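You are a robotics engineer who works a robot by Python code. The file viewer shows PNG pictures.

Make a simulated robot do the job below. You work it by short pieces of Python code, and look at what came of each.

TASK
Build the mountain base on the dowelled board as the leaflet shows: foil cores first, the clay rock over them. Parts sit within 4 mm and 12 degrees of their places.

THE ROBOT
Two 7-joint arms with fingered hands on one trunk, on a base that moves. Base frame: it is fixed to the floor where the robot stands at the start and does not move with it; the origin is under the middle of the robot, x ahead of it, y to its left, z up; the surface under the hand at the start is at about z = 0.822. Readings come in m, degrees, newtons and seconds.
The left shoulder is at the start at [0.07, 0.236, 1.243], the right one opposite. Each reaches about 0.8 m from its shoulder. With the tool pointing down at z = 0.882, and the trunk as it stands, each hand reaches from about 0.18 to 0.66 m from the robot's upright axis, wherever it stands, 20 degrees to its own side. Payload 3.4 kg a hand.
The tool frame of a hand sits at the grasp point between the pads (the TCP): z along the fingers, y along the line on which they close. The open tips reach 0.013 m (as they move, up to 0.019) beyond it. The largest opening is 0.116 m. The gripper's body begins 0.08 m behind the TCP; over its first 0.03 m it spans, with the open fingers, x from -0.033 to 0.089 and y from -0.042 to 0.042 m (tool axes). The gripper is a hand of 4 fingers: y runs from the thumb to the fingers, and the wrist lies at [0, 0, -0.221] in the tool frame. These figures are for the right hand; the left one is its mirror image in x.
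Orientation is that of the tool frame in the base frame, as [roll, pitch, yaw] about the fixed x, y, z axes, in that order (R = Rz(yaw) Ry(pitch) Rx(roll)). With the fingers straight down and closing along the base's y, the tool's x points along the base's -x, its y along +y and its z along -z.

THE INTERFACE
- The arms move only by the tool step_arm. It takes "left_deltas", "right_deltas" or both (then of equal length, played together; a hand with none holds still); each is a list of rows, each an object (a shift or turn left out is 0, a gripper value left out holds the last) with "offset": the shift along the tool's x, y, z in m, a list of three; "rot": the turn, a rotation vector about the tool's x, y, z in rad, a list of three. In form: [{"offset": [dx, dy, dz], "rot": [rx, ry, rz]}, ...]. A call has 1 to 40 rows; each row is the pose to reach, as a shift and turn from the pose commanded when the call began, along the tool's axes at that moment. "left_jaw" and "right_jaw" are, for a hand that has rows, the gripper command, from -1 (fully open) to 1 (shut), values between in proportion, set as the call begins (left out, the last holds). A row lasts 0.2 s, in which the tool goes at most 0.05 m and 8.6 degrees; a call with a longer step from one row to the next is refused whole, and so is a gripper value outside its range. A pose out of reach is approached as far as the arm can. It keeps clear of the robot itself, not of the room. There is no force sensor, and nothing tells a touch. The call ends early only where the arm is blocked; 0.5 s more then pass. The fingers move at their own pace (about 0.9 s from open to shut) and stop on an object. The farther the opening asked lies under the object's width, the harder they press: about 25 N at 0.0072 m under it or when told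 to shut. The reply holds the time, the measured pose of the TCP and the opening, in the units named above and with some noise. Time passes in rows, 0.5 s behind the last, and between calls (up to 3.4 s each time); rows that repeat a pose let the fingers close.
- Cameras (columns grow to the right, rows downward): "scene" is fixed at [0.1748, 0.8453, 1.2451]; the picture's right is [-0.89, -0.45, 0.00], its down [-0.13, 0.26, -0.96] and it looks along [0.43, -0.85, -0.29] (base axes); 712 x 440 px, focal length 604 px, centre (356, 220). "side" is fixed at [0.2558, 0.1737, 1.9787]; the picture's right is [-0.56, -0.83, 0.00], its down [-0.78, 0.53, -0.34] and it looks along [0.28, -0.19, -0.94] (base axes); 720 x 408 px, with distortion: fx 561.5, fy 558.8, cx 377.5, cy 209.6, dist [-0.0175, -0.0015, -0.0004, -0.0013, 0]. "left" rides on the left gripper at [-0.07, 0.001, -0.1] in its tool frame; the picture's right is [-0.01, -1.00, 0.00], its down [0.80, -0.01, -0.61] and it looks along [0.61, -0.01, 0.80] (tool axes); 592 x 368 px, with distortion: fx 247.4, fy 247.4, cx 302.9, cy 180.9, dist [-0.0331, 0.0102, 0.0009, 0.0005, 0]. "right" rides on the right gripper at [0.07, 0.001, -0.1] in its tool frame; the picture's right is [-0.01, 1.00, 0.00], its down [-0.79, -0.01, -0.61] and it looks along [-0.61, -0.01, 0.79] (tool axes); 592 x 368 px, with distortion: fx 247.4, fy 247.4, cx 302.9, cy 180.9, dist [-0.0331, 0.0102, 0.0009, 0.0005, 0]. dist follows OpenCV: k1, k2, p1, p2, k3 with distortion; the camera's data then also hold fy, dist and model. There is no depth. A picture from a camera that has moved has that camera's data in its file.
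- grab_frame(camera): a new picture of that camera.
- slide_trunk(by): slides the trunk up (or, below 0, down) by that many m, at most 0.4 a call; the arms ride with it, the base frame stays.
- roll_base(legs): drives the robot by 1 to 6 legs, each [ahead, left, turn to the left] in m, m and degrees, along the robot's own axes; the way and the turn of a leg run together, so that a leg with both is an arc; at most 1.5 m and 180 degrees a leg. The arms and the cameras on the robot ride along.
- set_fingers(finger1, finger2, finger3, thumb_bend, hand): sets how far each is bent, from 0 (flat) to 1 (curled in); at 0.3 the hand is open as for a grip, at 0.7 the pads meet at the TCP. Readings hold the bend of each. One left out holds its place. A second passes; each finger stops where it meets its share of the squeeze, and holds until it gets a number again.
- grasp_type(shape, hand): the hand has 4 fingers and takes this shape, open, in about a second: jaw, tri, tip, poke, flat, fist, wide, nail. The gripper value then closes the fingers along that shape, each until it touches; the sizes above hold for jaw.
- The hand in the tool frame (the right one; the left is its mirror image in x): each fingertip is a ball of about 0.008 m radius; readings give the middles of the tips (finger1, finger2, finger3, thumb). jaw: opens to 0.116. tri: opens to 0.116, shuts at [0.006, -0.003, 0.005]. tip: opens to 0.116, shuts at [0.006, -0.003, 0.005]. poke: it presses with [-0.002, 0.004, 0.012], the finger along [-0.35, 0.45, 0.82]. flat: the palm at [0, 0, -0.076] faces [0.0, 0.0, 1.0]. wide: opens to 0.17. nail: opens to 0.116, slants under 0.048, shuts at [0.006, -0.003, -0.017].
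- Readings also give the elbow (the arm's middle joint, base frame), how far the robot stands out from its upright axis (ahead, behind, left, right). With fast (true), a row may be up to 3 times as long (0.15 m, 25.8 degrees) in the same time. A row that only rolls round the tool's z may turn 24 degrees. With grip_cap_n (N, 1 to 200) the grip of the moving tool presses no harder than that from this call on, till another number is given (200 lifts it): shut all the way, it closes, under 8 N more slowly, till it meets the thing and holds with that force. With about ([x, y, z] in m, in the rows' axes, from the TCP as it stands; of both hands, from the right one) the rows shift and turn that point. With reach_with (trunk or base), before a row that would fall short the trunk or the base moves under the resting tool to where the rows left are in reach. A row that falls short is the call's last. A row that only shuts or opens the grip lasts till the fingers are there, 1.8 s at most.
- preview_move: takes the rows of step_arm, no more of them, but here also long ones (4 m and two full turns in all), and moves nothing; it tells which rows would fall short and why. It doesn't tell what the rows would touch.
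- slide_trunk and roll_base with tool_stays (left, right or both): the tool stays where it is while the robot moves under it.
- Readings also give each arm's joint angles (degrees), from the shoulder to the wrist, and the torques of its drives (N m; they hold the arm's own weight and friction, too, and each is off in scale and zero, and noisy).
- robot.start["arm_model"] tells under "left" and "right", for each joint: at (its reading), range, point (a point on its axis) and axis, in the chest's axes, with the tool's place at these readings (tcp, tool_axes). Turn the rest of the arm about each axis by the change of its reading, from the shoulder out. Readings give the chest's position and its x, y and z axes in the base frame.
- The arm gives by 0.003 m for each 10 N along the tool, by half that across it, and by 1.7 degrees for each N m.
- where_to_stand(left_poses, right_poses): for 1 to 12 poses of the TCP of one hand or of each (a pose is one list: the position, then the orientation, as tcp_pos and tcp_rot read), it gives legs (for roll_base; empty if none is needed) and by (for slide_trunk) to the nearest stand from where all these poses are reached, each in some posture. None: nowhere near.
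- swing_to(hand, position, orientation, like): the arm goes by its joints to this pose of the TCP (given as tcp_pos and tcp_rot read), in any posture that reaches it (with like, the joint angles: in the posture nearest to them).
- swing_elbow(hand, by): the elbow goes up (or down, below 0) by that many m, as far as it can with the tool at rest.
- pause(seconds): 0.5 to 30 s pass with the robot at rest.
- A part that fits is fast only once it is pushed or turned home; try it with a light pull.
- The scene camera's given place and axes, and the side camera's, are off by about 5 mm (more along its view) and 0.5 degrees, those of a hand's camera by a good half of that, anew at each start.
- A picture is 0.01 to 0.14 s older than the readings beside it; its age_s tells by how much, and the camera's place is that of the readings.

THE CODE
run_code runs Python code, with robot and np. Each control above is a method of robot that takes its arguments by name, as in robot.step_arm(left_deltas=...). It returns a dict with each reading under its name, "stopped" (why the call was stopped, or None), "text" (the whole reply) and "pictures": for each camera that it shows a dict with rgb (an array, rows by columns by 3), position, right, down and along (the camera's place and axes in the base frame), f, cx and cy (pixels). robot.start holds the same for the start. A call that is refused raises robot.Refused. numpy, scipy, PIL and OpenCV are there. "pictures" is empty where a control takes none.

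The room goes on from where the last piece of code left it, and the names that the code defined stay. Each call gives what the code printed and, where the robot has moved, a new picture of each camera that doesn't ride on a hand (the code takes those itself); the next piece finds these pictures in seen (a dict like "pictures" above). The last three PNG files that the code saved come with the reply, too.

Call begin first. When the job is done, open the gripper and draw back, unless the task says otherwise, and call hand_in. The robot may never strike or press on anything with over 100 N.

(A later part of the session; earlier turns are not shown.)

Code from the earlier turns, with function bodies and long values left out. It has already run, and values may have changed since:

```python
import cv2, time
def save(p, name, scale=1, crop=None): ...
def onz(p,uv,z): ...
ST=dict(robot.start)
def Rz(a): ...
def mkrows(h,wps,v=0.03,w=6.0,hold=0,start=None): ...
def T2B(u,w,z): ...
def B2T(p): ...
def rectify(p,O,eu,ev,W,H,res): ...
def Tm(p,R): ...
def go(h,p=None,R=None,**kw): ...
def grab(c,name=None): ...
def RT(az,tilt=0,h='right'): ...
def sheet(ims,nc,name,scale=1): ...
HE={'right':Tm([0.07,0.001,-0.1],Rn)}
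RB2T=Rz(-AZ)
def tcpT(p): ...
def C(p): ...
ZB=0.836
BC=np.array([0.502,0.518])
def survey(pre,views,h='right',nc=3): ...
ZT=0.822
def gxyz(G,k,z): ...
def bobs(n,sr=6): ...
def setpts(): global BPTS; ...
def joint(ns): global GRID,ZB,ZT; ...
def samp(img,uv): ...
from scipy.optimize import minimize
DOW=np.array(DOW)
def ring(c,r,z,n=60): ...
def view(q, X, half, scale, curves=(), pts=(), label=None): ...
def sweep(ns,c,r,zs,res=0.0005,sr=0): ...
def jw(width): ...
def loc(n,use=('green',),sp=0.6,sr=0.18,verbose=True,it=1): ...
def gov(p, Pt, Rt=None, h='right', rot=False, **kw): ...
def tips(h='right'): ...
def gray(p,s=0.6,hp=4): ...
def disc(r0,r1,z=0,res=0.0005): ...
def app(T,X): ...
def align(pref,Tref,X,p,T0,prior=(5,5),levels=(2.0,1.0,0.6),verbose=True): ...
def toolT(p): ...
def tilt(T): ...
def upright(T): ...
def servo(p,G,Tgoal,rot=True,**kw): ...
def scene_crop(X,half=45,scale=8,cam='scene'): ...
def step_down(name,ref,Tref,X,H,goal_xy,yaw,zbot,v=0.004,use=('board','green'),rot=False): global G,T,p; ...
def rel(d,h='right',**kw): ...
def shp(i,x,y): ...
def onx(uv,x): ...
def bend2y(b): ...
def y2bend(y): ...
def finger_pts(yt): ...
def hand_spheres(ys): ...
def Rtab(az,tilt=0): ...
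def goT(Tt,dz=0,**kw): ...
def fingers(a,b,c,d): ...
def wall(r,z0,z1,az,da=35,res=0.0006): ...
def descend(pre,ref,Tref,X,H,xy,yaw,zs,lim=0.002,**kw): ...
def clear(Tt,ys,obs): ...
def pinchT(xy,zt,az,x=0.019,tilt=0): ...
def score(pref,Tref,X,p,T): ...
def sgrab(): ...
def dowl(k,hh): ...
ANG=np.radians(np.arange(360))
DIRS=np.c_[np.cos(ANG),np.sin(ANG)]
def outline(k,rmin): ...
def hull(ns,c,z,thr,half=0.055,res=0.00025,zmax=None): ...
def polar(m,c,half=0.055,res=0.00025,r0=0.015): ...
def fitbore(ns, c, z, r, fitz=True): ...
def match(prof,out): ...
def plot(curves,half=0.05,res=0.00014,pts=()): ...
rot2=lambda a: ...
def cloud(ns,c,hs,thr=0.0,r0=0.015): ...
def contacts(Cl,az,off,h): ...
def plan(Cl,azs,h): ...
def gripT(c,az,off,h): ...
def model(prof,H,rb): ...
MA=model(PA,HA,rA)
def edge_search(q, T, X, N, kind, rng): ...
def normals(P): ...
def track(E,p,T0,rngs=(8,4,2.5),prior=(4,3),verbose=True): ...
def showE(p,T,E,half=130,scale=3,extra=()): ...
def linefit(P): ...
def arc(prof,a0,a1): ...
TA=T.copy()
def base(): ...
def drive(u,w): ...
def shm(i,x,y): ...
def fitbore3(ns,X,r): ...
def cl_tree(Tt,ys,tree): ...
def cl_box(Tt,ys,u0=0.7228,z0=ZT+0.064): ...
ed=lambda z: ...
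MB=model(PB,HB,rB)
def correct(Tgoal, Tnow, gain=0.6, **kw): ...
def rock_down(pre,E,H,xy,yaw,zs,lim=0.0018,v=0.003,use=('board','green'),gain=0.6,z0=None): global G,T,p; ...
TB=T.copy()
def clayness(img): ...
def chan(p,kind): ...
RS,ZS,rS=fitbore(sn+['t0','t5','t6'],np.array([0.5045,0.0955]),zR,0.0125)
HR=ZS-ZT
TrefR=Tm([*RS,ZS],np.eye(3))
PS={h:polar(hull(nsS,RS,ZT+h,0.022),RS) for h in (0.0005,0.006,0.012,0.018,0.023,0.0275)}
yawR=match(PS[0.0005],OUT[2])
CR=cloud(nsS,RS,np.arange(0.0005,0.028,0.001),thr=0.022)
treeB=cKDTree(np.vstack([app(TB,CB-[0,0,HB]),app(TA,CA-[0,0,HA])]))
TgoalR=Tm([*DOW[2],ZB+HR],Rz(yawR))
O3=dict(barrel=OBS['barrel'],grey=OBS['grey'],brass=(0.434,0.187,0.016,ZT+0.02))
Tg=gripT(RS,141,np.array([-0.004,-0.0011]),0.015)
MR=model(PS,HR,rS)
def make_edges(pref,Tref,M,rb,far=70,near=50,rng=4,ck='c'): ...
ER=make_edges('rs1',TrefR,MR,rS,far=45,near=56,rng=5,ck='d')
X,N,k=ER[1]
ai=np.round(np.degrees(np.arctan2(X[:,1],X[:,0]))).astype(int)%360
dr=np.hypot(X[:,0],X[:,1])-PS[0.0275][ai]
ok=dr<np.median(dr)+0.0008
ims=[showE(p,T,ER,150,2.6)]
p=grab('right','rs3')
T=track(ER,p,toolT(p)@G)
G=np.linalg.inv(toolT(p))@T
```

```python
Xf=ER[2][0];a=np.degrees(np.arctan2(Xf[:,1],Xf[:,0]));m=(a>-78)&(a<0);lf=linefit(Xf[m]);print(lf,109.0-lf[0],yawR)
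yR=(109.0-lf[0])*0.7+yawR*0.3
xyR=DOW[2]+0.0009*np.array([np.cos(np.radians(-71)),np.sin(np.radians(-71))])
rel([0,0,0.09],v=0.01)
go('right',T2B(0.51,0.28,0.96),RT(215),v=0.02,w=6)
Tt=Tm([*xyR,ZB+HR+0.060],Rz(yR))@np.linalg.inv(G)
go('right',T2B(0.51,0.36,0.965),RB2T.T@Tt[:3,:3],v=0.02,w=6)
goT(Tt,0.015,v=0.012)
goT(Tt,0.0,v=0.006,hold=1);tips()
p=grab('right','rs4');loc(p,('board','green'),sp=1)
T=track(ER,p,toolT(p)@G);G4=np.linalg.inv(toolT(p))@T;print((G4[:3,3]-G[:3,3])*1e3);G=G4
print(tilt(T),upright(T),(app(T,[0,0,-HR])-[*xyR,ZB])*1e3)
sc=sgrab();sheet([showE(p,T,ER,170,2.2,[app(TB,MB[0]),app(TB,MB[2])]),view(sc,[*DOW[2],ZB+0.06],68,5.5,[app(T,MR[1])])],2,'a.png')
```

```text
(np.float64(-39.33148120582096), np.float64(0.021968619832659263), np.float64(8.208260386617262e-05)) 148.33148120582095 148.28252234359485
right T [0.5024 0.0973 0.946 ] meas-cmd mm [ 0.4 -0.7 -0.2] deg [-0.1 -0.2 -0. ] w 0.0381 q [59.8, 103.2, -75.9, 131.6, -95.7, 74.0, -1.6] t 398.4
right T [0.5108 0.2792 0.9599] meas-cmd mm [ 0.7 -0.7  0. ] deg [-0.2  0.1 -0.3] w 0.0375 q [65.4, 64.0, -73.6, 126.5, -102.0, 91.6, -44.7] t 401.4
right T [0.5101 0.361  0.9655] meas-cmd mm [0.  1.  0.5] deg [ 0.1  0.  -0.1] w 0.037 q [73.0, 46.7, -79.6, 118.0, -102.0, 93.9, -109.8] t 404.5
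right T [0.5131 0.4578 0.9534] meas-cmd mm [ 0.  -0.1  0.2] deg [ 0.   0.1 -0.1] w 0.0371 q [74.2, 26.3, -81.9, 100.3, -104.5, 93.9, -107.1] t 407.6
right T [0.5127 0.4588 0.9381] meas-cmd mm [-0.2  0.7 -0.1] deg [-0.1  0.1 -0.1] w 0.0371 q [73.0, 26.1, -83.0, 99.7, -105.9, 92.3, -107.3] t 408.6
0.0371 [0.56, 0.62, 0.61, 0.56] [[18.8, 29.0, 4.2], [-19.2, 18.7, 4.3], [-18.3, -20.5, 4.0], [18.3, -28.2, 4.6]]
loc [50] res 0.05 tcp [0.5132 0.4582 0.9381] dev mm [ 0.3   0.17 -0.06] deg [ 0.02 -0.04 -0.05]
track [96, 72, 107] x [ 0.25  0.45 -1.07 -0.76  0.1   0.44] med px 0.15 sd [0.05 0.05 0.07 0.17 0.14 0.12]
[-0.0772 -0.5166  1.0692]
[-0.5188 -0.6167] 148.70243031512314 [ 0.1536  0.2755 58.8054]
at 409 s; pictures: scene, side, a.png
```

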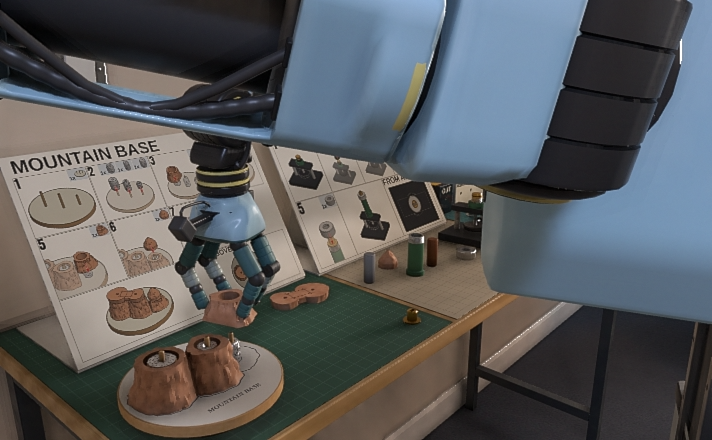

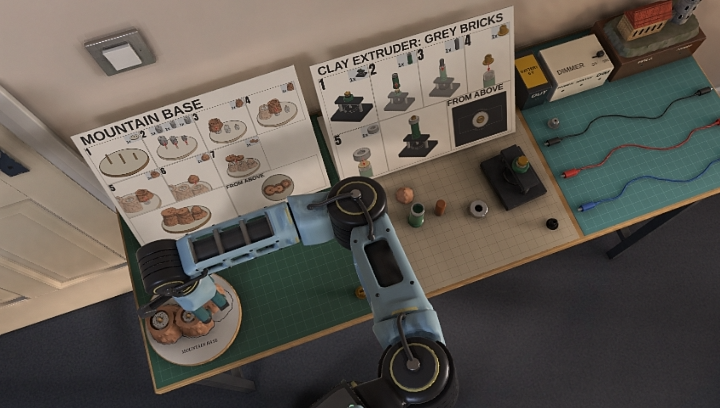

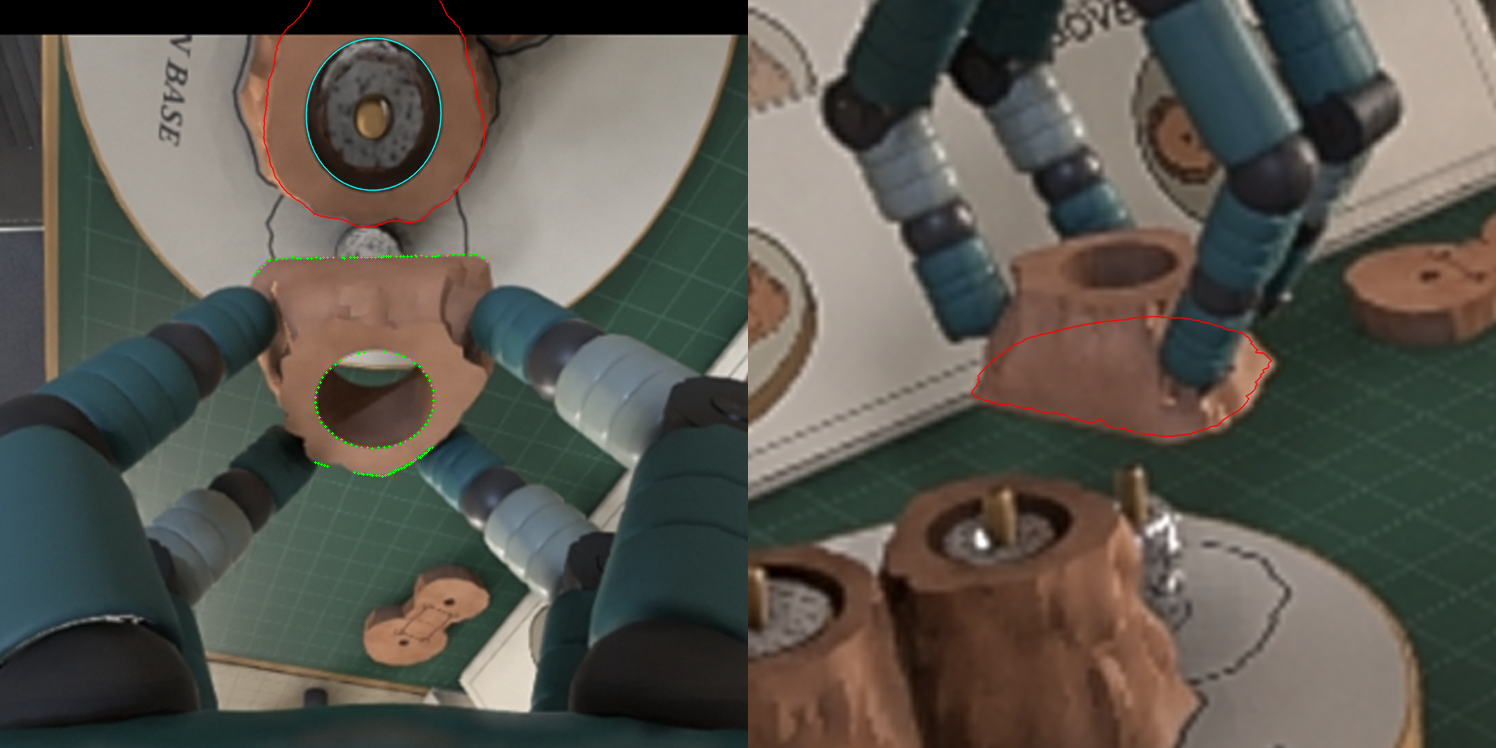

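```python
def rock_down(pre,E,H,xy,yaw,zs,lim=0.0018,v=0.003,use=('board','green'),gain=0.6,z0=None,prior=(4,3)):
    global p,T,G
    ims=[];z0=ZB if z0 is None else z0
    for i,zb in enumerate(zs):
        correct(Tm([*xy,z0+zb+H],Rz(yaw)),T,gain,v=v,hold=1,quiet=True)
        p=grab('right',f'{pre}{i}');loc(p,use,sp=1,verbose=False)
        T=track(E,p,toolT(p)@G,rngs=(5,3,2.5),verbose=False,prior=prior);G1=np.linalg.inv(toolT(p))@T
        sl=(G1[:3,3]-G[:3,3]);G=G1
        print('  zb',zb,'slip mm',np.round(sl*1e3,1),'tilt',np.round(tilt(T),1),'yaw',round(upright(T),1),'bottom mm',np.round((app(T,[0,0,-H])-[*xy,z0])*1e3,1),'dev',np.round((p['Tt'][:3,3]-tcpT(p)[:3,3])*1e3,1))
        ims.append(showE(p,T,E,160,1.8))
        if np.linalg.norm(sl)>lim or np.abs(tilt(T)).max()>2.5 or T[2,3]-(z0+zb+H)>0.002: print('slip or blocked!');break
    return ims
ims=rock_down('rsd',ER,HR,xyR,yR,[0.052,0.046],gain=0.7)
ims+=rock_down('rse',ER[:2],HR,xyR,yR,[0.038,0.029,0.021,0.012,0.004],prior=(4,0.1))
sc=sgrab();ims=ims[-5:]+[view(sc,[*DOW[2],ZB+0.03],64,4.5)]
sheet(ims,3,'a.png')
```

```text
zb 0.052 slip mm [-0.1  0.   0.2] tilt [-0.5 -0.1] yaw 148.6 bottom mm [ 0.4  0.7 52.1] dev [0.6 0.9 0.2]
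  zb 0.046 slip mm [-0.1 -0.   0.1] tilt [0.  0.2] yaw 148.1 bottom mm [-0.3 -0.6 45.2] dev [ 0.2  0.3 -0.4]
  zb 0.038 slip mm [-0.2  0.   0.4] tilt [-0.8  0.6] yaw 148.5 bottom mm [ 0.5 -0.2 37.4] dev [ 0.4  0.6 -0.4]
  zb 0.029 slip mm [ 0.  -0.   0.1] tilt [-0.6  0.1] yaw 148.1 bottom mm [ 0.4 -0.6 30.2] dev [ 0.4 -0.   0.9]
  zb 0.021 slip mm [-0.2  0.   0.2] tilt [-0.  -0.1] yaw 148.5 bottom mm [ 0.2  0.1 19.8] dev [ 0.5  0.4 -0.1]
  zb 0.012 slip mm [-0.1  0.   0.3] tilt [-0.  -0.1] yaw 148.4 bottom mm [ 0.5 -0.3 11.8] dev [0.8 0.1 0. ]
  zb 0.004 slip mm [ 0.1  0.  -0.1] tilt [-0.1 -0.4] yaw 148.4 bottom mm [0.6 0.6 4.4] dev [1.1 0.6 0.2]
at 417 s; pictures: scene, side, a.png
```

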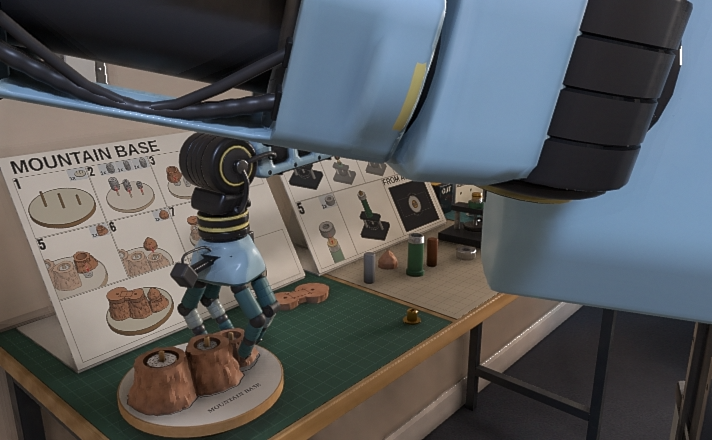

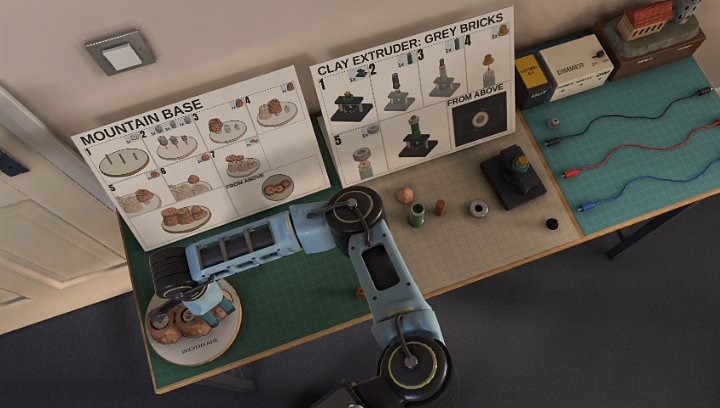

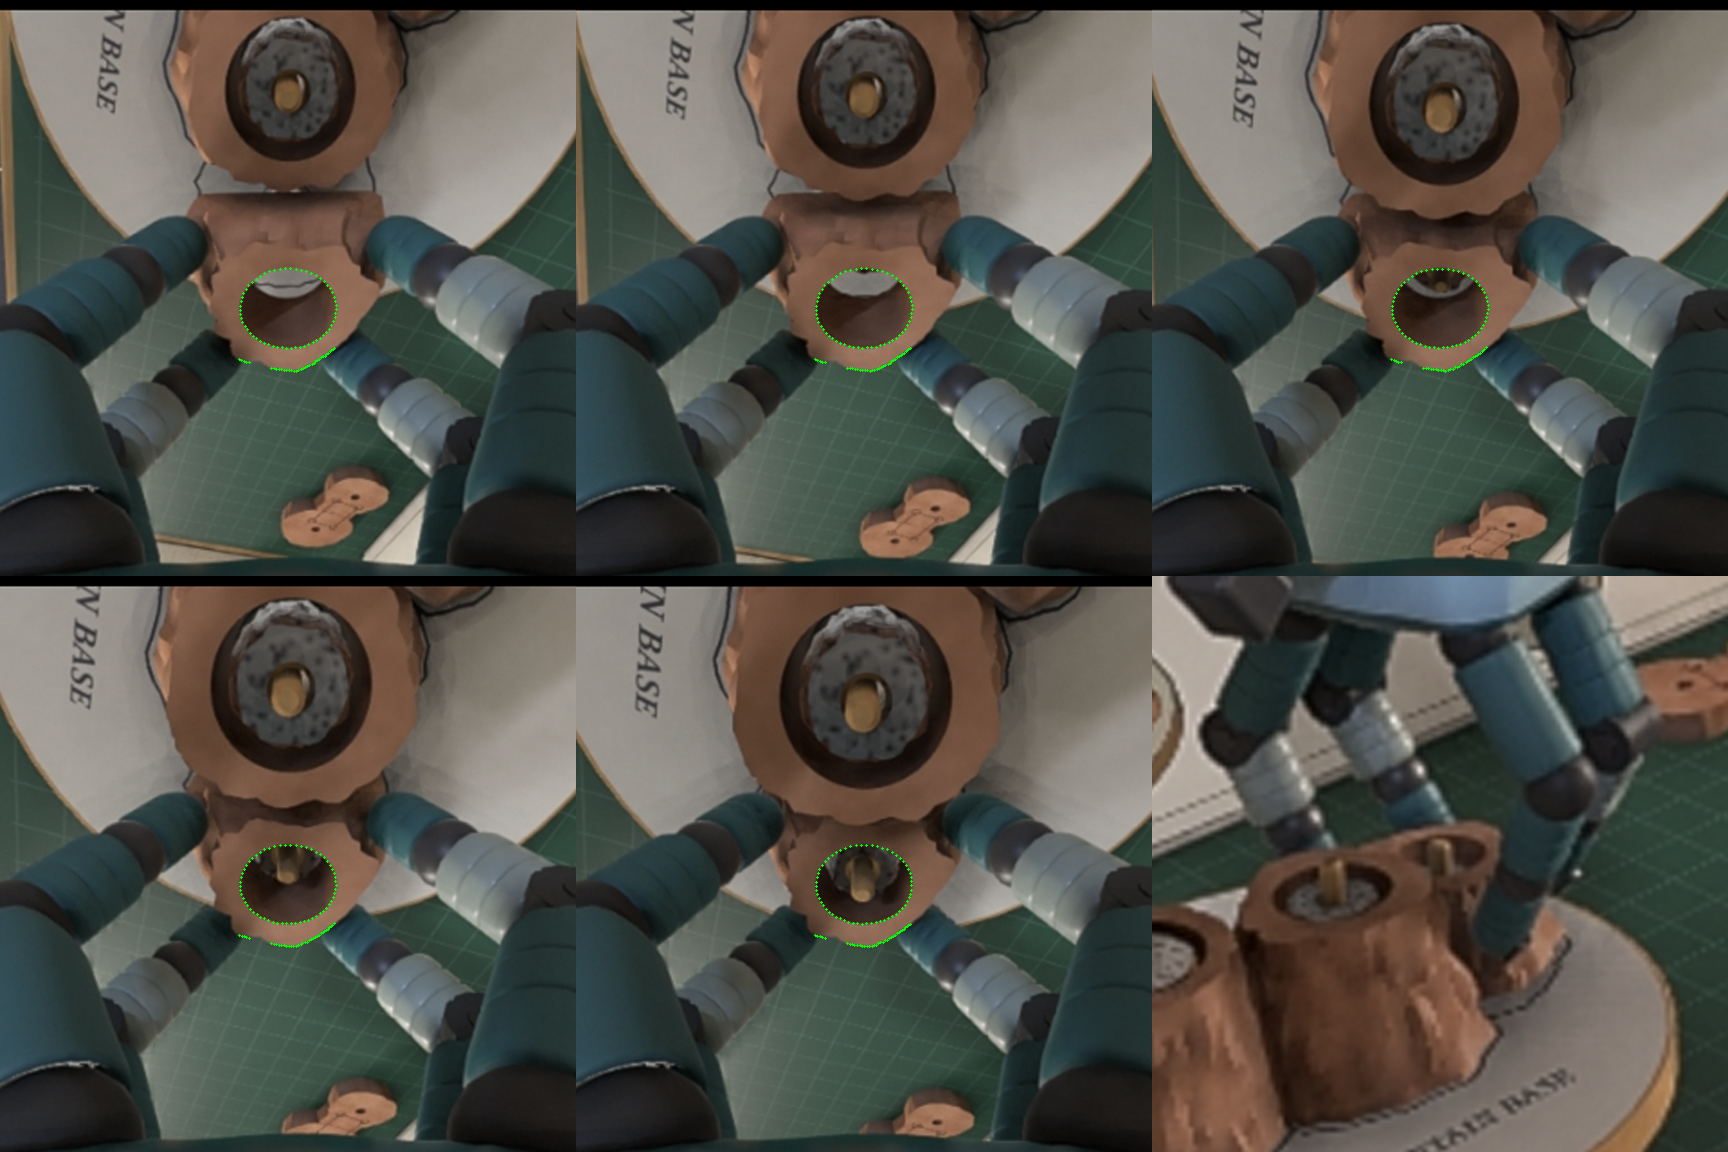

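```python
rel([-0.0003,0,-0.0047],v=0.002,hold=1,free=False)
p=grab('right','rs7');loc(p,('board','green'),sp=1)
T=track(ER[:2],p,toolT(p)@G,rngs=(5,3,2.5),prior=(4,0.1));print(tilt(T),upright(T),(app(T,[0,0,-HR])-[*DOW[2],ZB])*1e3)
go('right',jaw=jw(0.070),hold=4,free=False);tips()
p=grab('right','rs8');loc(p,('board','green'),sp=1)
T=track(ER[:2],p,T,rngs=(5,3,2.5),prior=(4,0.1));print(tilt(T),upright(T),(app(T,[0,0,-HR])-[*DOW[2],ZB])*1e3);TR=T.copy()
rel([0,0,0.085],v=0.01)
go('right',jaw=-1,hold=2,quiet=True)
survey('k',[(0.49,0.49,0.97,180,-5),(0.505,0.49,0.96,90,-10)],nc=2)
ims=[]
for n in['k0','k1']:
    loc(n,('board','green'),sp=1)
    ims.append(view(C(n),[*DOW[1],ZB+0.02],135,3,[app(TA,MA[2]),app(TB,MB[2]),app(TR,MR[2])]))
sheet(ims,2,'a.png')
sheet([view(C(n),[0.615,0.0162,ZT+0.012],45,5.5,label=n) for n in ['t1','t2','t3','t4','t7','t8','cs0','cs0b','s1']],3,'sheet.png')
```

```text
right T [0.5104 0.4581 0.88  ] meas-cmd mm [-1.7 -0.5  0.1] deg [ 0.1 -0.1  0.3] w 0.0367 q [68.2, 24.9, -86.7, 94.7, -109.6, 86.2, -109.6] t 418.3
loc [53] res 0.06 tcp [0.5124 0.459  0.8804] dev mm [0.25 0.4  0.44] deg [ 0.05 -0.12  0.27]
track [91, 71] x [ 0.58 -0.45  0.7   0.04  1.28  0.02] med px 0.13 sd [0.13 0.1  0.19 0.12 0.34 0.11]
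[-1.2483  0.3257] 148.42851190224806 [ 0.057  -0.0583  0.6164]
right T [0.512  0.459  0.8816] meas-cmd mm [-0.1  0.4  1.7] deg [ 0.1 -0.1  0.3] w 0.0704 q [68.2, 24.9, -86.7, 94.6, -109.6, 86.1, -109.8] t 420.3
0.0704 [0.45, 0.46, 0.46, 0.46] [[19.6, 44.5, 3.9], [-18.4, 43.3, 5.2], [-19.1, -42.8, 4.8], [18.4, -43.6, 5.2]]
loc [67] res 0.05 tcp [0.513  0.4585 0.8798] dev mm [ 0.83 -0.11 -0.09] deg [ 0.07 -0.09  0.27]
track [98, 72] x [-0.31  0.22 -0.77  1.08 -0.02 -0.02] med px 0.1 sd [0.1  0.09 0.17 0.36 0.1  0.11]
[-0.6696  1.2334] 148.39278901758928 [-0.0568 -0.8547 -0.1485]
right T [0.5122 0.4599 0.9651] meas-cmd mm [0.1 1.2 0.1] deg [ 0.2 -0.1  0.3] w 0.0704 q [75.4, 26.0, -81.0, 99.6, -101.9, 94.9, -107.4] t 422.6
right T [0.4908 0.4908 0.9711] meas-cmd mm [0.8 0.7 1. ] deg [-0.2  0.1 -0. ] w 0.1159 q [68.9, 18.5, -75.1, 101.5, -113.5, 101.9, 6.8] t 427.0
right T [0.5051 0.4901 0.9603] meas-cmd mm [0.  0.1 0.3] deg [-0.3  0.1 -0. ] w 0.1159 q [78.1, 12.0, -85.2, 85.6, -101.4, 101.5, 92.1] t 429.9
loc [7, 46] res 0.06 tcp [0.4903 0.4903 0.9706] dev mm [0.18 0.18 0.52] deg [-0.11  0.1   0.03]
loc [7, 36] res 0.06 tcp [0.5049 0.49   0.96  ] dev mm [-0.13  0.   -0.04] deg [-0.34  0.09  0.07]
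at 430 s; pictures: scene, side, a.png, sheet.png
```

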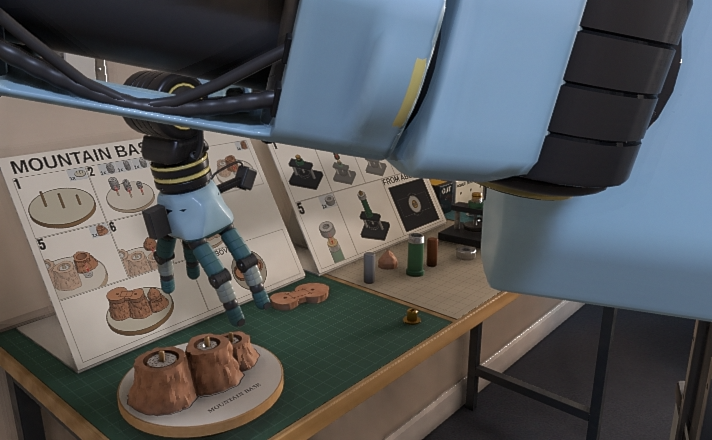

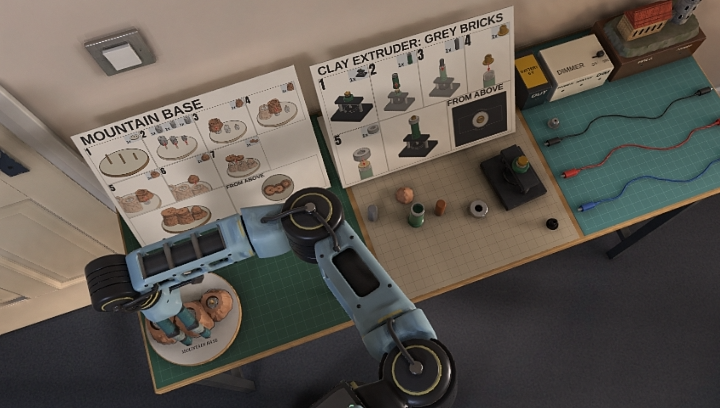

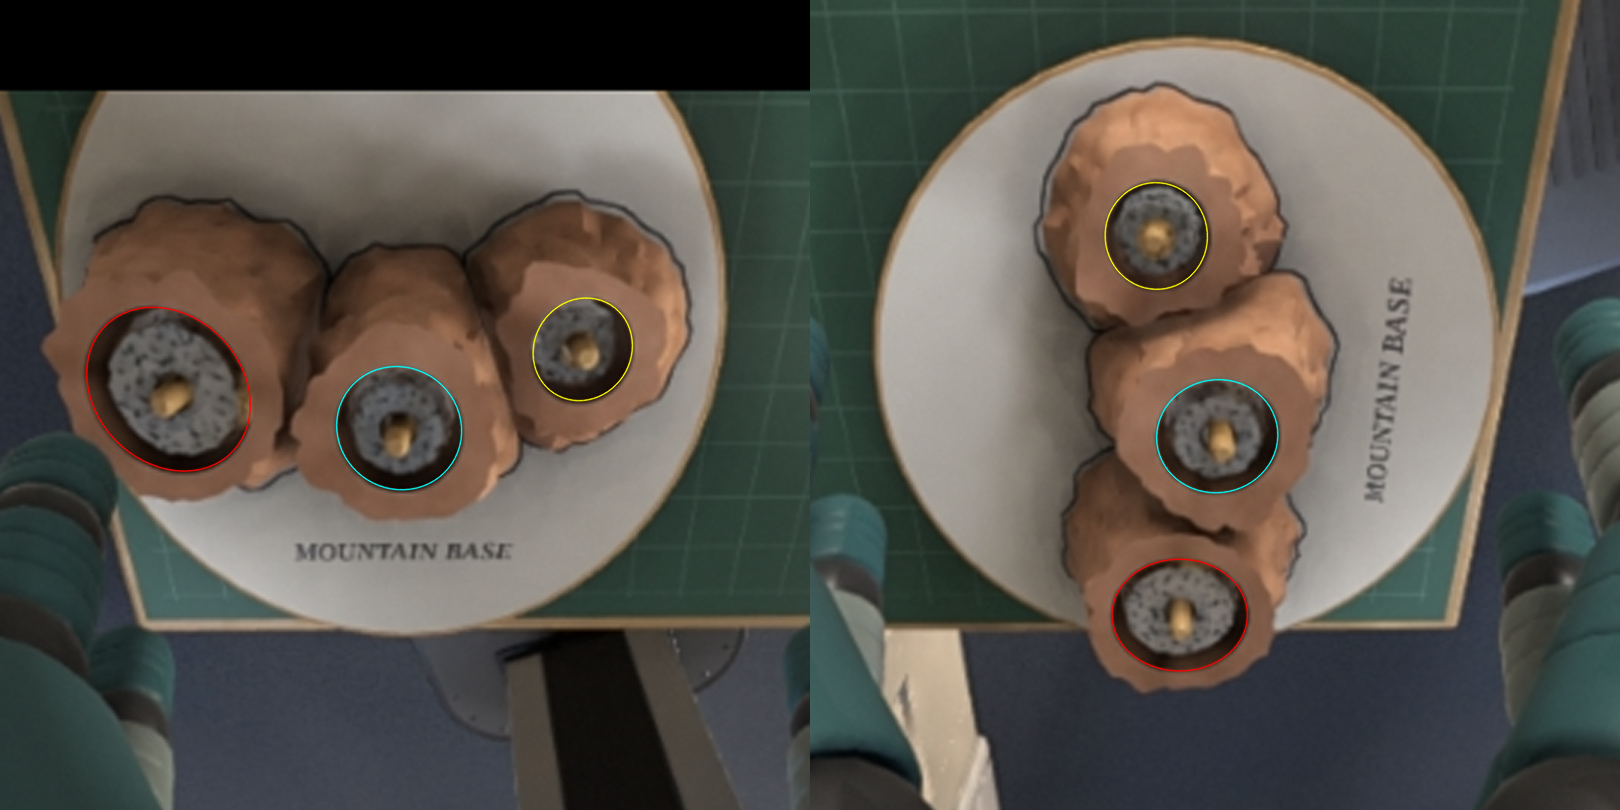

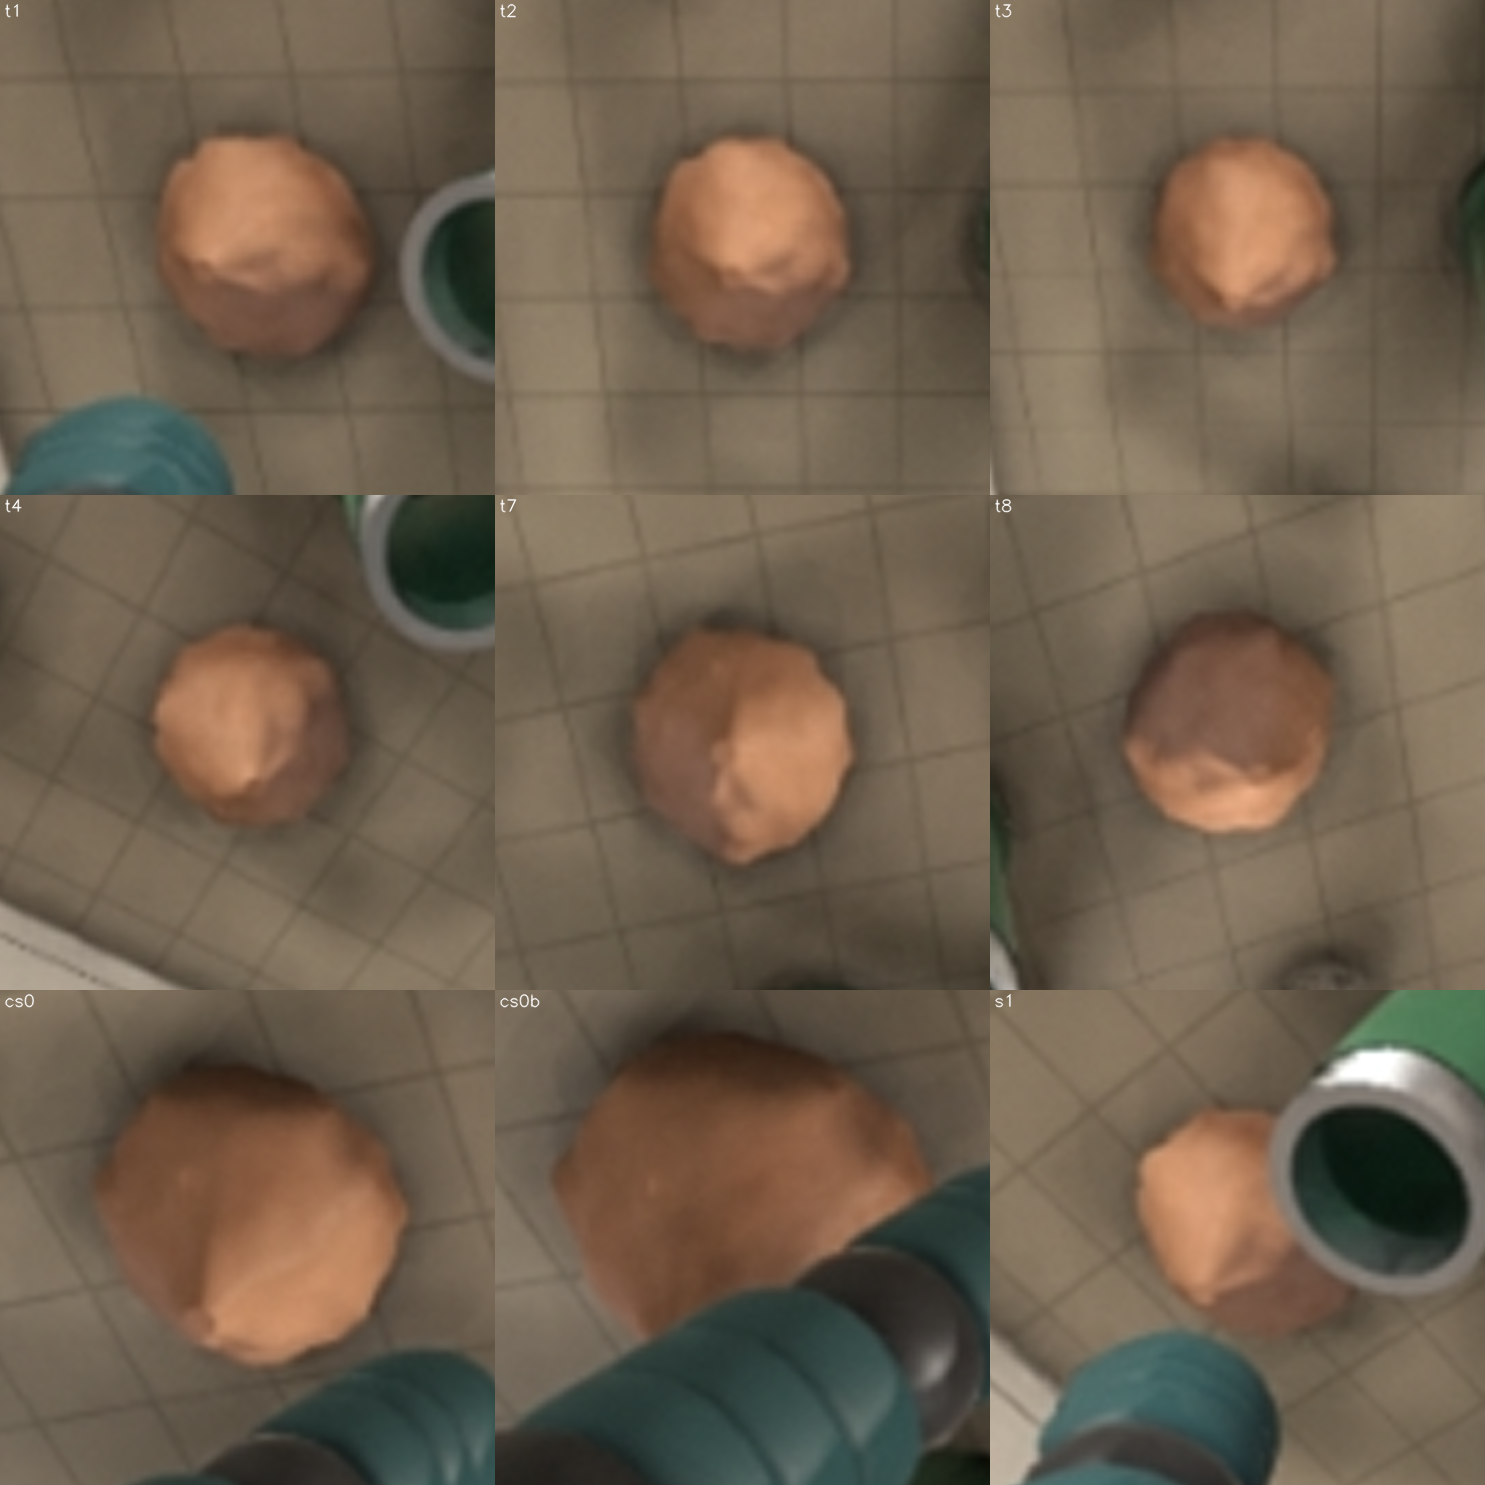

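```python
def lframe(u0,lean,yaw=0):
    n=Rz(yaw)@np.array([-np.cos(np.radians(lean)),0,np.sin(np.radians(lean))]);eu=Rz(yaw)@np.array([0,-1.,0]);ev=np.cross(n,eu)
    return np.array([u0,0.58,ZT]),eu,ev,n
def lrect(q,fr,a0,b0,W,H,res):
    O,eu,ev,n=fr;return rectify(q,O+a0*eu+b0*ev,eu,ev,W,H,res)
def lcost(x,sets,s=1.5):
    fr=lframe(0.68+x[0]*1e-3,30+x[1],x[2]);c=0
    for ns,box in sets:
        V=[]
        for n in ns:
            t=lrect(C(n),fr,*box,0.0007).astype(np.float32).mean(2);t=cv2.GaussianBlur(t,(0,0),s)-cv2.GaussianBlur(t,(0,0),s*4);V.append((t/np.linalg.norm(t)).ravel())
        V=np.array(V);M=V@V.T;c+=(M.sum()-len(ns))/(len(ns)*(len(ns)-1))
    return -c/len(sets)
sets=[(['S0','g4','cl1','cl0'],(0.28,0.02,0.08,0.08)),(['S0','b10','b13','g3'],(0.06,0.02,0.10,0.07))]
x=np.array([-2.,0,-0.4])
for s in(4,2,1): 
    r=minimize(lcost,x,args=(sets,s),method='Nelder-Mead',options=dict(initial_simplex=x+np.vstack([np.zeros(3),np.diag([2,1,0.4])]),xatol=0.02));x=r.x;print(x,r.fun)
LF=lframe(0.68+x[0]*1e-3,30+x[1],x[2]);LLEAN=30+x[1]
im=lrect(C('S0'),LF,-0.02,-0.01,0.47,0.33,0.0004);save(im,'a.png')
```

```text
[-1.2737 -0.4077  1.1115] -0.5243772268295288
[-1.2592  0.2089  0.9359] -0.6163052320480347
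[-1.1058  0.1797  0.8965] -0.5985116958618164
at 430 s; pictures: a.png
```

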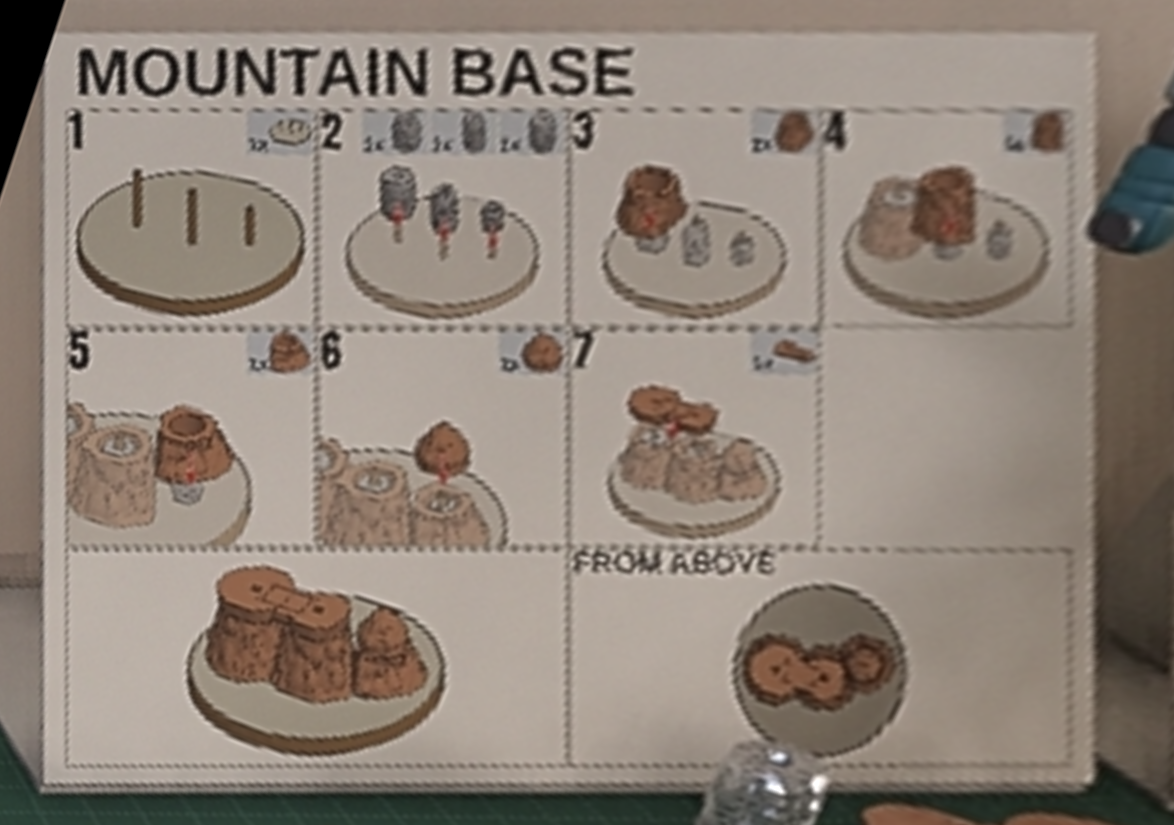

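```python
def leafpose(a,b,stand=0.033):
    O,eu,ev,n=LF;R=Rtab(0.9,90-LLEAN)
    return Tm(O+a*eu+(b+0.046)*ev+n*stand,R)
BOB2=dict(board=(*BC,0.097,ZB),A=(*DOW[0],0.04,ZB+0.056),B=(*DOW[1],0.04,ZB+0.056),S=(*DOW[2],0.035,ZB+0.038),plat=(0.63,0.235,0.06,ZT+0.013))
for a,b in[(0.326,0.055),(0.134,0.068),(0.157,0.14)]:
    Tt=leafpose(a,b);print(Tt[:3,3],(Tt@HE['right'])[:3,3],app(Tt,[0,0,-0.221]),clear(Tt,[0.066]*4,BOB2))
go('right',T2B(0.56,0.33,1.02),RT(30,10),w=8)
Tt=leafpose(0.326,0.055,0.09)
rows=mkrows('right',[(T2B(*Tt[:3,3]),RB2T.T@Tt[:3,:3])],0.04,8)
print(robot.preview_move(right_deltas=rows)['text'])
```

```text
[0.7062 0.2544 0.9267] [0.5819 0.251  0.9183] [0.5152 0.2514 1.0378] {'board': 163, 'A': 238, 'B': 202, 'S': 162, 'plat': 54, 'leaflet': 10}
[0.7098 0.4465 0.9379] [0.5855 0.4431 0.9295] [0.5187 0.4435 1.049 ] {'board': 45, 'A': 74, 'B': 42, 'S': 23, 'plat': 125, 'leaflet': 13}
[0.7463 0.424  1.0002] [0.622  0.4207 0.9917] [0.5553 0.421  1.1113] {'board': 117, 'A': 132, 'B': 107, 'S': 97, 'plat': 172, 'leaflet': 12}
right T [0.5607 0.3289 1.0202] meas-cmd mm [ 0.6 -1.2  0.2] deg [ 0.   0.1 -0.1] w 0.1159 q [73.5, 56.7, -70.5, 120.9, -102.8, 93.0, 140.8] t 432.3
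right hand would fall short: row 7, 8 (row 7: joint 5, 7 at its end (1 is at the shoulder); short by 0.012 m and 5.0 degrees; another posture of the arm reaches the last pose; with reach_with the robot looks for a place from which the rows are in reach)
right fingertips at the last pose, as now bent (base frame): [[0.71, 0.146, 0.936], [0.728, 0.142, 0.969], [0.697, 0.014, 0.969], [0.679, 0.018, 0.936]]
at 432 s; pictures: scene, side
```

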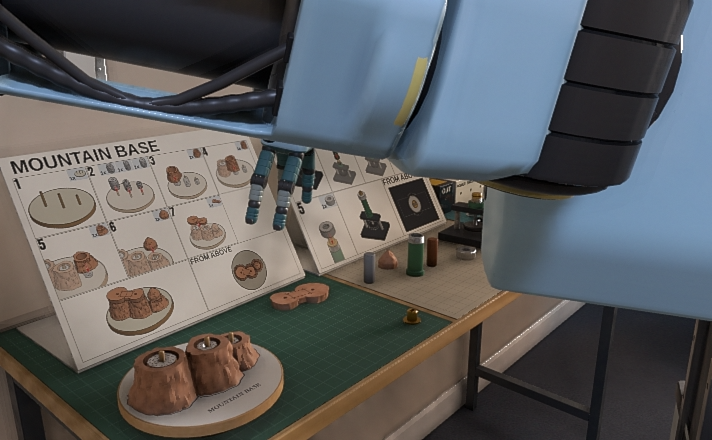

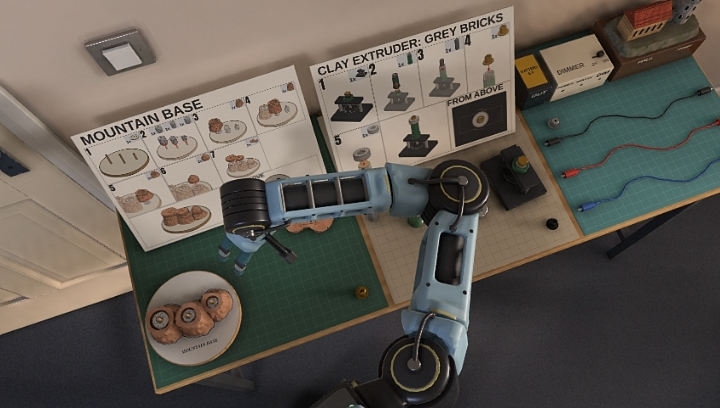

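```python
def leafpose(a,b,stand=0.035,roll=0,ti=None):
    O,eu,ev,n=LF;R=Rtab(0.9,90-LLEAN if ti is None else ti)@Rz(roll)
    P=O+a*eu+b*ev+n*stand;x=R[:,0]-n*(R[:,0]@n);x/=np.linalg.norm(x)
    return Tm(P-x*0.048,R)
def pv(Tts):
    rows=mkrows('right',[(T2B(*Tt[:3,3]),RB2T.T@Tt[:3,:3]) for Tt in Tts],0.05,8.5)
    return robot.preview_move(right_deltas=rows[:40])['text'].split('\n')[0][:140]
for roll in(-30,-45,-60):
    for a,b in[(0.326,0.055),(0.134,0.068),(0.157,0.14)]:
        Tt=leafpose(a,b,roll=roll);S=hand_spheres([0.045]*4)
        print(roll,a,np.round((Tt@HE['right'])[:3,3],3),'low',round((app(Tt,S[:,:3])[:,2]-S[:,3]).min()-ZT,3),clear(Tt,[0.045]*4,BOB2),pv([leafpose(a,b+0.05,0.08,roll),Tt]))
```

```text
-30 0.326 [0.583 0.24  0.924] low 0.057 {'board': 144, 'A': 221, 'B': 185, 'S': 150, 'plat': 53, 'leaflet': 13} right hand would fall short: row 7, 8, 9 (row 7: joint 5 at its end (1 is at the shoulder); short by 0.006 m and 2.0 degrees; another postur
-30 0.134 [0.587 0.432 0.935] low 0.068 {'board': 53, 'A': 78, 'B': 53, 'S': 31, 'plat': 146, 'leaflet': 15} every row is in reach
-30 0.157 [0.623 0.41  0.998] low 0.13 {'board': 126, 'A': 145, 'B': 118, 'S': 105, 'plat': 170, 'leaflet': 14} every row is in reach
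-45 0.326 [0.585 0.236 0.927] low 0.045 {'board': 132, 'A': 210, 'B': 169, 'S': 136, 'plat': 40, 'leaflet': 13} right hand would fall short: row 8, 9 (row 8: joint 5, 7 at its end (1 is at the shoulder); short by 0.012 m and 0.0 degrees; another postur
-45 0.134 [0.589 0.428 0.939] low 0.056 {'board': 48, 'A': 70, 'B': 56, 'S': 37, 'plat': 143, 'leaflet': 16} every row is in reach
-45 0.157 [0.625 0.406 1.001] low 0.118 {'board': 121, 'A': 140, 'B': 125, 'S': 111, 'plat': 170, 'leaflet': 14} every row is in reach
-60 0.326 [0.588 0.233 0.931] low 0.033 {'board': 120, 'A': 198, 'B': 156, 'S': 121, 'plat': 26, 'leaflet': 14} right hand would fall short: row 10 (row 10: joint 3, 5 at its end (1 is at the shoulder); short by 0.034 m and 1.0 degrees; another posture
-60 0.134 [0.591 0.425 0.943] low 0.045 {'board': 35, 'A': 61, 'B': 48, 'S': 43, 'plat': 142, 'leaflet': 16} every row is in reach
-60 0.157 [0.628 0.403 1.005] low 0.107 {'board': 107, 'A': 132, 'B': 119, 'S': 118, 'plat': 171, 'leaflet': 15} every row is in reach
at 432 s; pictures: scene, side
```

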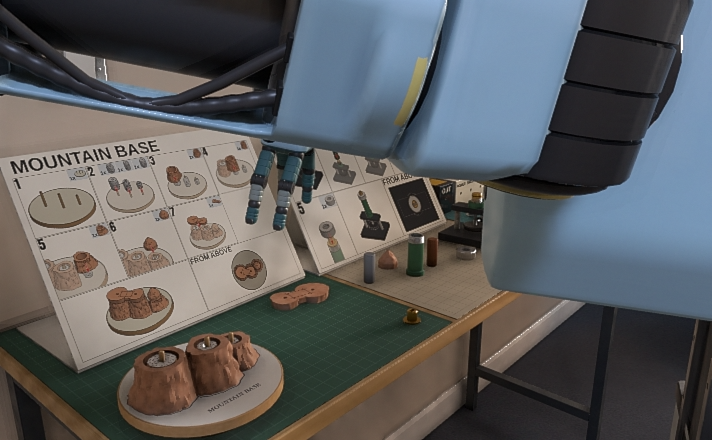

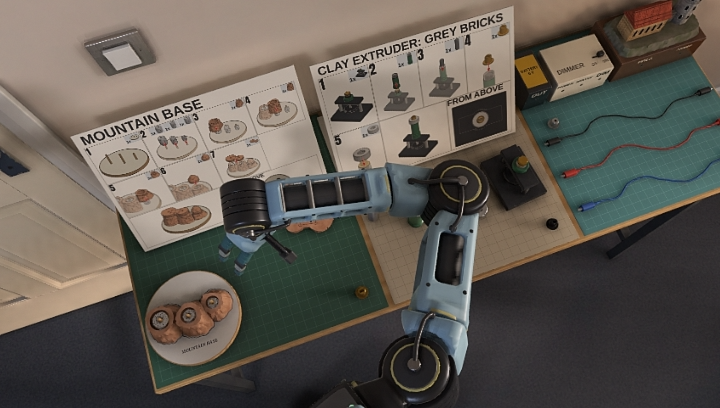

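```python
def leafpose(a,b,gap=0.018,roll=-40,ti=None,ang=13):
    O,eu,ev,n=LF;R=Rtab(0.9,90-LLEAN if ti is None else ti)@Rz(roll)
    P=O+a*eu+b*ev;dv=R@np.array([-np.sin(np.radians(ang)),0,np.cos(np.radians(ang))]);S=hand_spheres([0.045]*4)
    for d in np.arange(0.1,0.35,0.001):
        Tt=Tm(P-d*dv-R@HE['right'][:3,3],R)
        if (((app(Tt,S[:,:3])-O)@n)-S[:,3]).min()>gap: return Tt
def shots(pre,a,b,**kw):
    for i,(da,db) in enumerate([(0,0),(0.006,0.003),(-0.004,0.006),(0.003,0.009),(-0.006,0.002)]):
        Tt=leafpose(a+da,b+db,**kw);r=goT(Tt,v=0.012,w=5,hold=1,quiet=i>0)
        grab('right',f'{pre}{i}')
    print('elbow',B2T(ST['right_elbow']),clear(Tt,[0.045]*4,BOB2))
goT(leafpose(0.157,0.14,gap=0.08),v=0.02,w=6,jaw=jw(0.074))
shots('L6_',0.157,0.14)
shots('LF_',0.134,0.068)
goT(leafpose(0.157,0.14,gap=0.06),v=0.015)
sheet([lrect(C('L6_0'),LF,0.105,0.095,0.10,0.095,0.00012),lrect(C('LF_0'),LF,0.075,0.015,0.10,0.095,0.00012)],2,'a.png')
for ti in(30,40,45):
    Tt=leafpose(0.326,0.055,ti=ti);print(ti,clear(Tt,[0.045]*4,BOB2),pv([leafpose(0.326,0.1,0.06,ti=ti),Tt]))
```

```text
right T [0.6794 0.4392 1.006 ] meas-cmd mm [-0.1 -0.5 -0.2] deg [-0.  -0.1 -0.1] w 0.074 q [77.3, 30.5, -96.0, 105.9, -163.7, 90.3, 150.4] t 434.6
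right T [0.7394 0.4483 0.9849] meas-cmd mm [ 0.5 -1.4  0.5] deg [ 0. -0.  0.] w 0.074 q [75.7, 26.7, -95.3, 90.4, -164.4, 79.1, 147.1] t 436.3
elbow [0.4899 0.1563 1.166 ] {'board': 121, 'A': 138, 'B': 118, 'S': 104, 'plat': 164, 'leaflet': 11}
right T [0.7022 0.4721 0.9225] meas-cmd mm [-0.1 -0.1  0.3] deg [-0.1 -0.1 -0.1] w 0.074 q [76.5, 18.4, -108.7, 86.0, -164.2, 79.1, 160.9] t 440.8
elbow [0.484  0.1952 1.1598] {'board': 49, 'A': 69, 'B': 55, 'S': 30, 'plat': 141, 'leaflet': 12}
right T [0.6992 0.4442 0.999 ] meas-cmd mm [ 0.2  1.1 -0. ] deg [ 0.1 -0.1  0.1] w 0.074 q [84.5, 28.0, -105.0, 100.7, -158.7, 84.2, 155.6] t 445.2
30 {'board': 163, 'A': 227, 'B': 192, 'S': 157, 'plat': 75, 'leaflet': 10} every row is in reach
40 {'board': 150, 'A': 220, 'B': 184, 'S': 149, 'plat': 55, 'leaflet': 10} every row is in reach
45 {'board': 146, 'A': 218, 'B': 182, 'S': 147, 'plat': 48, 'leaflet': 10} every row is in reach
at 445 s; pictures: scene, side, a.png
```

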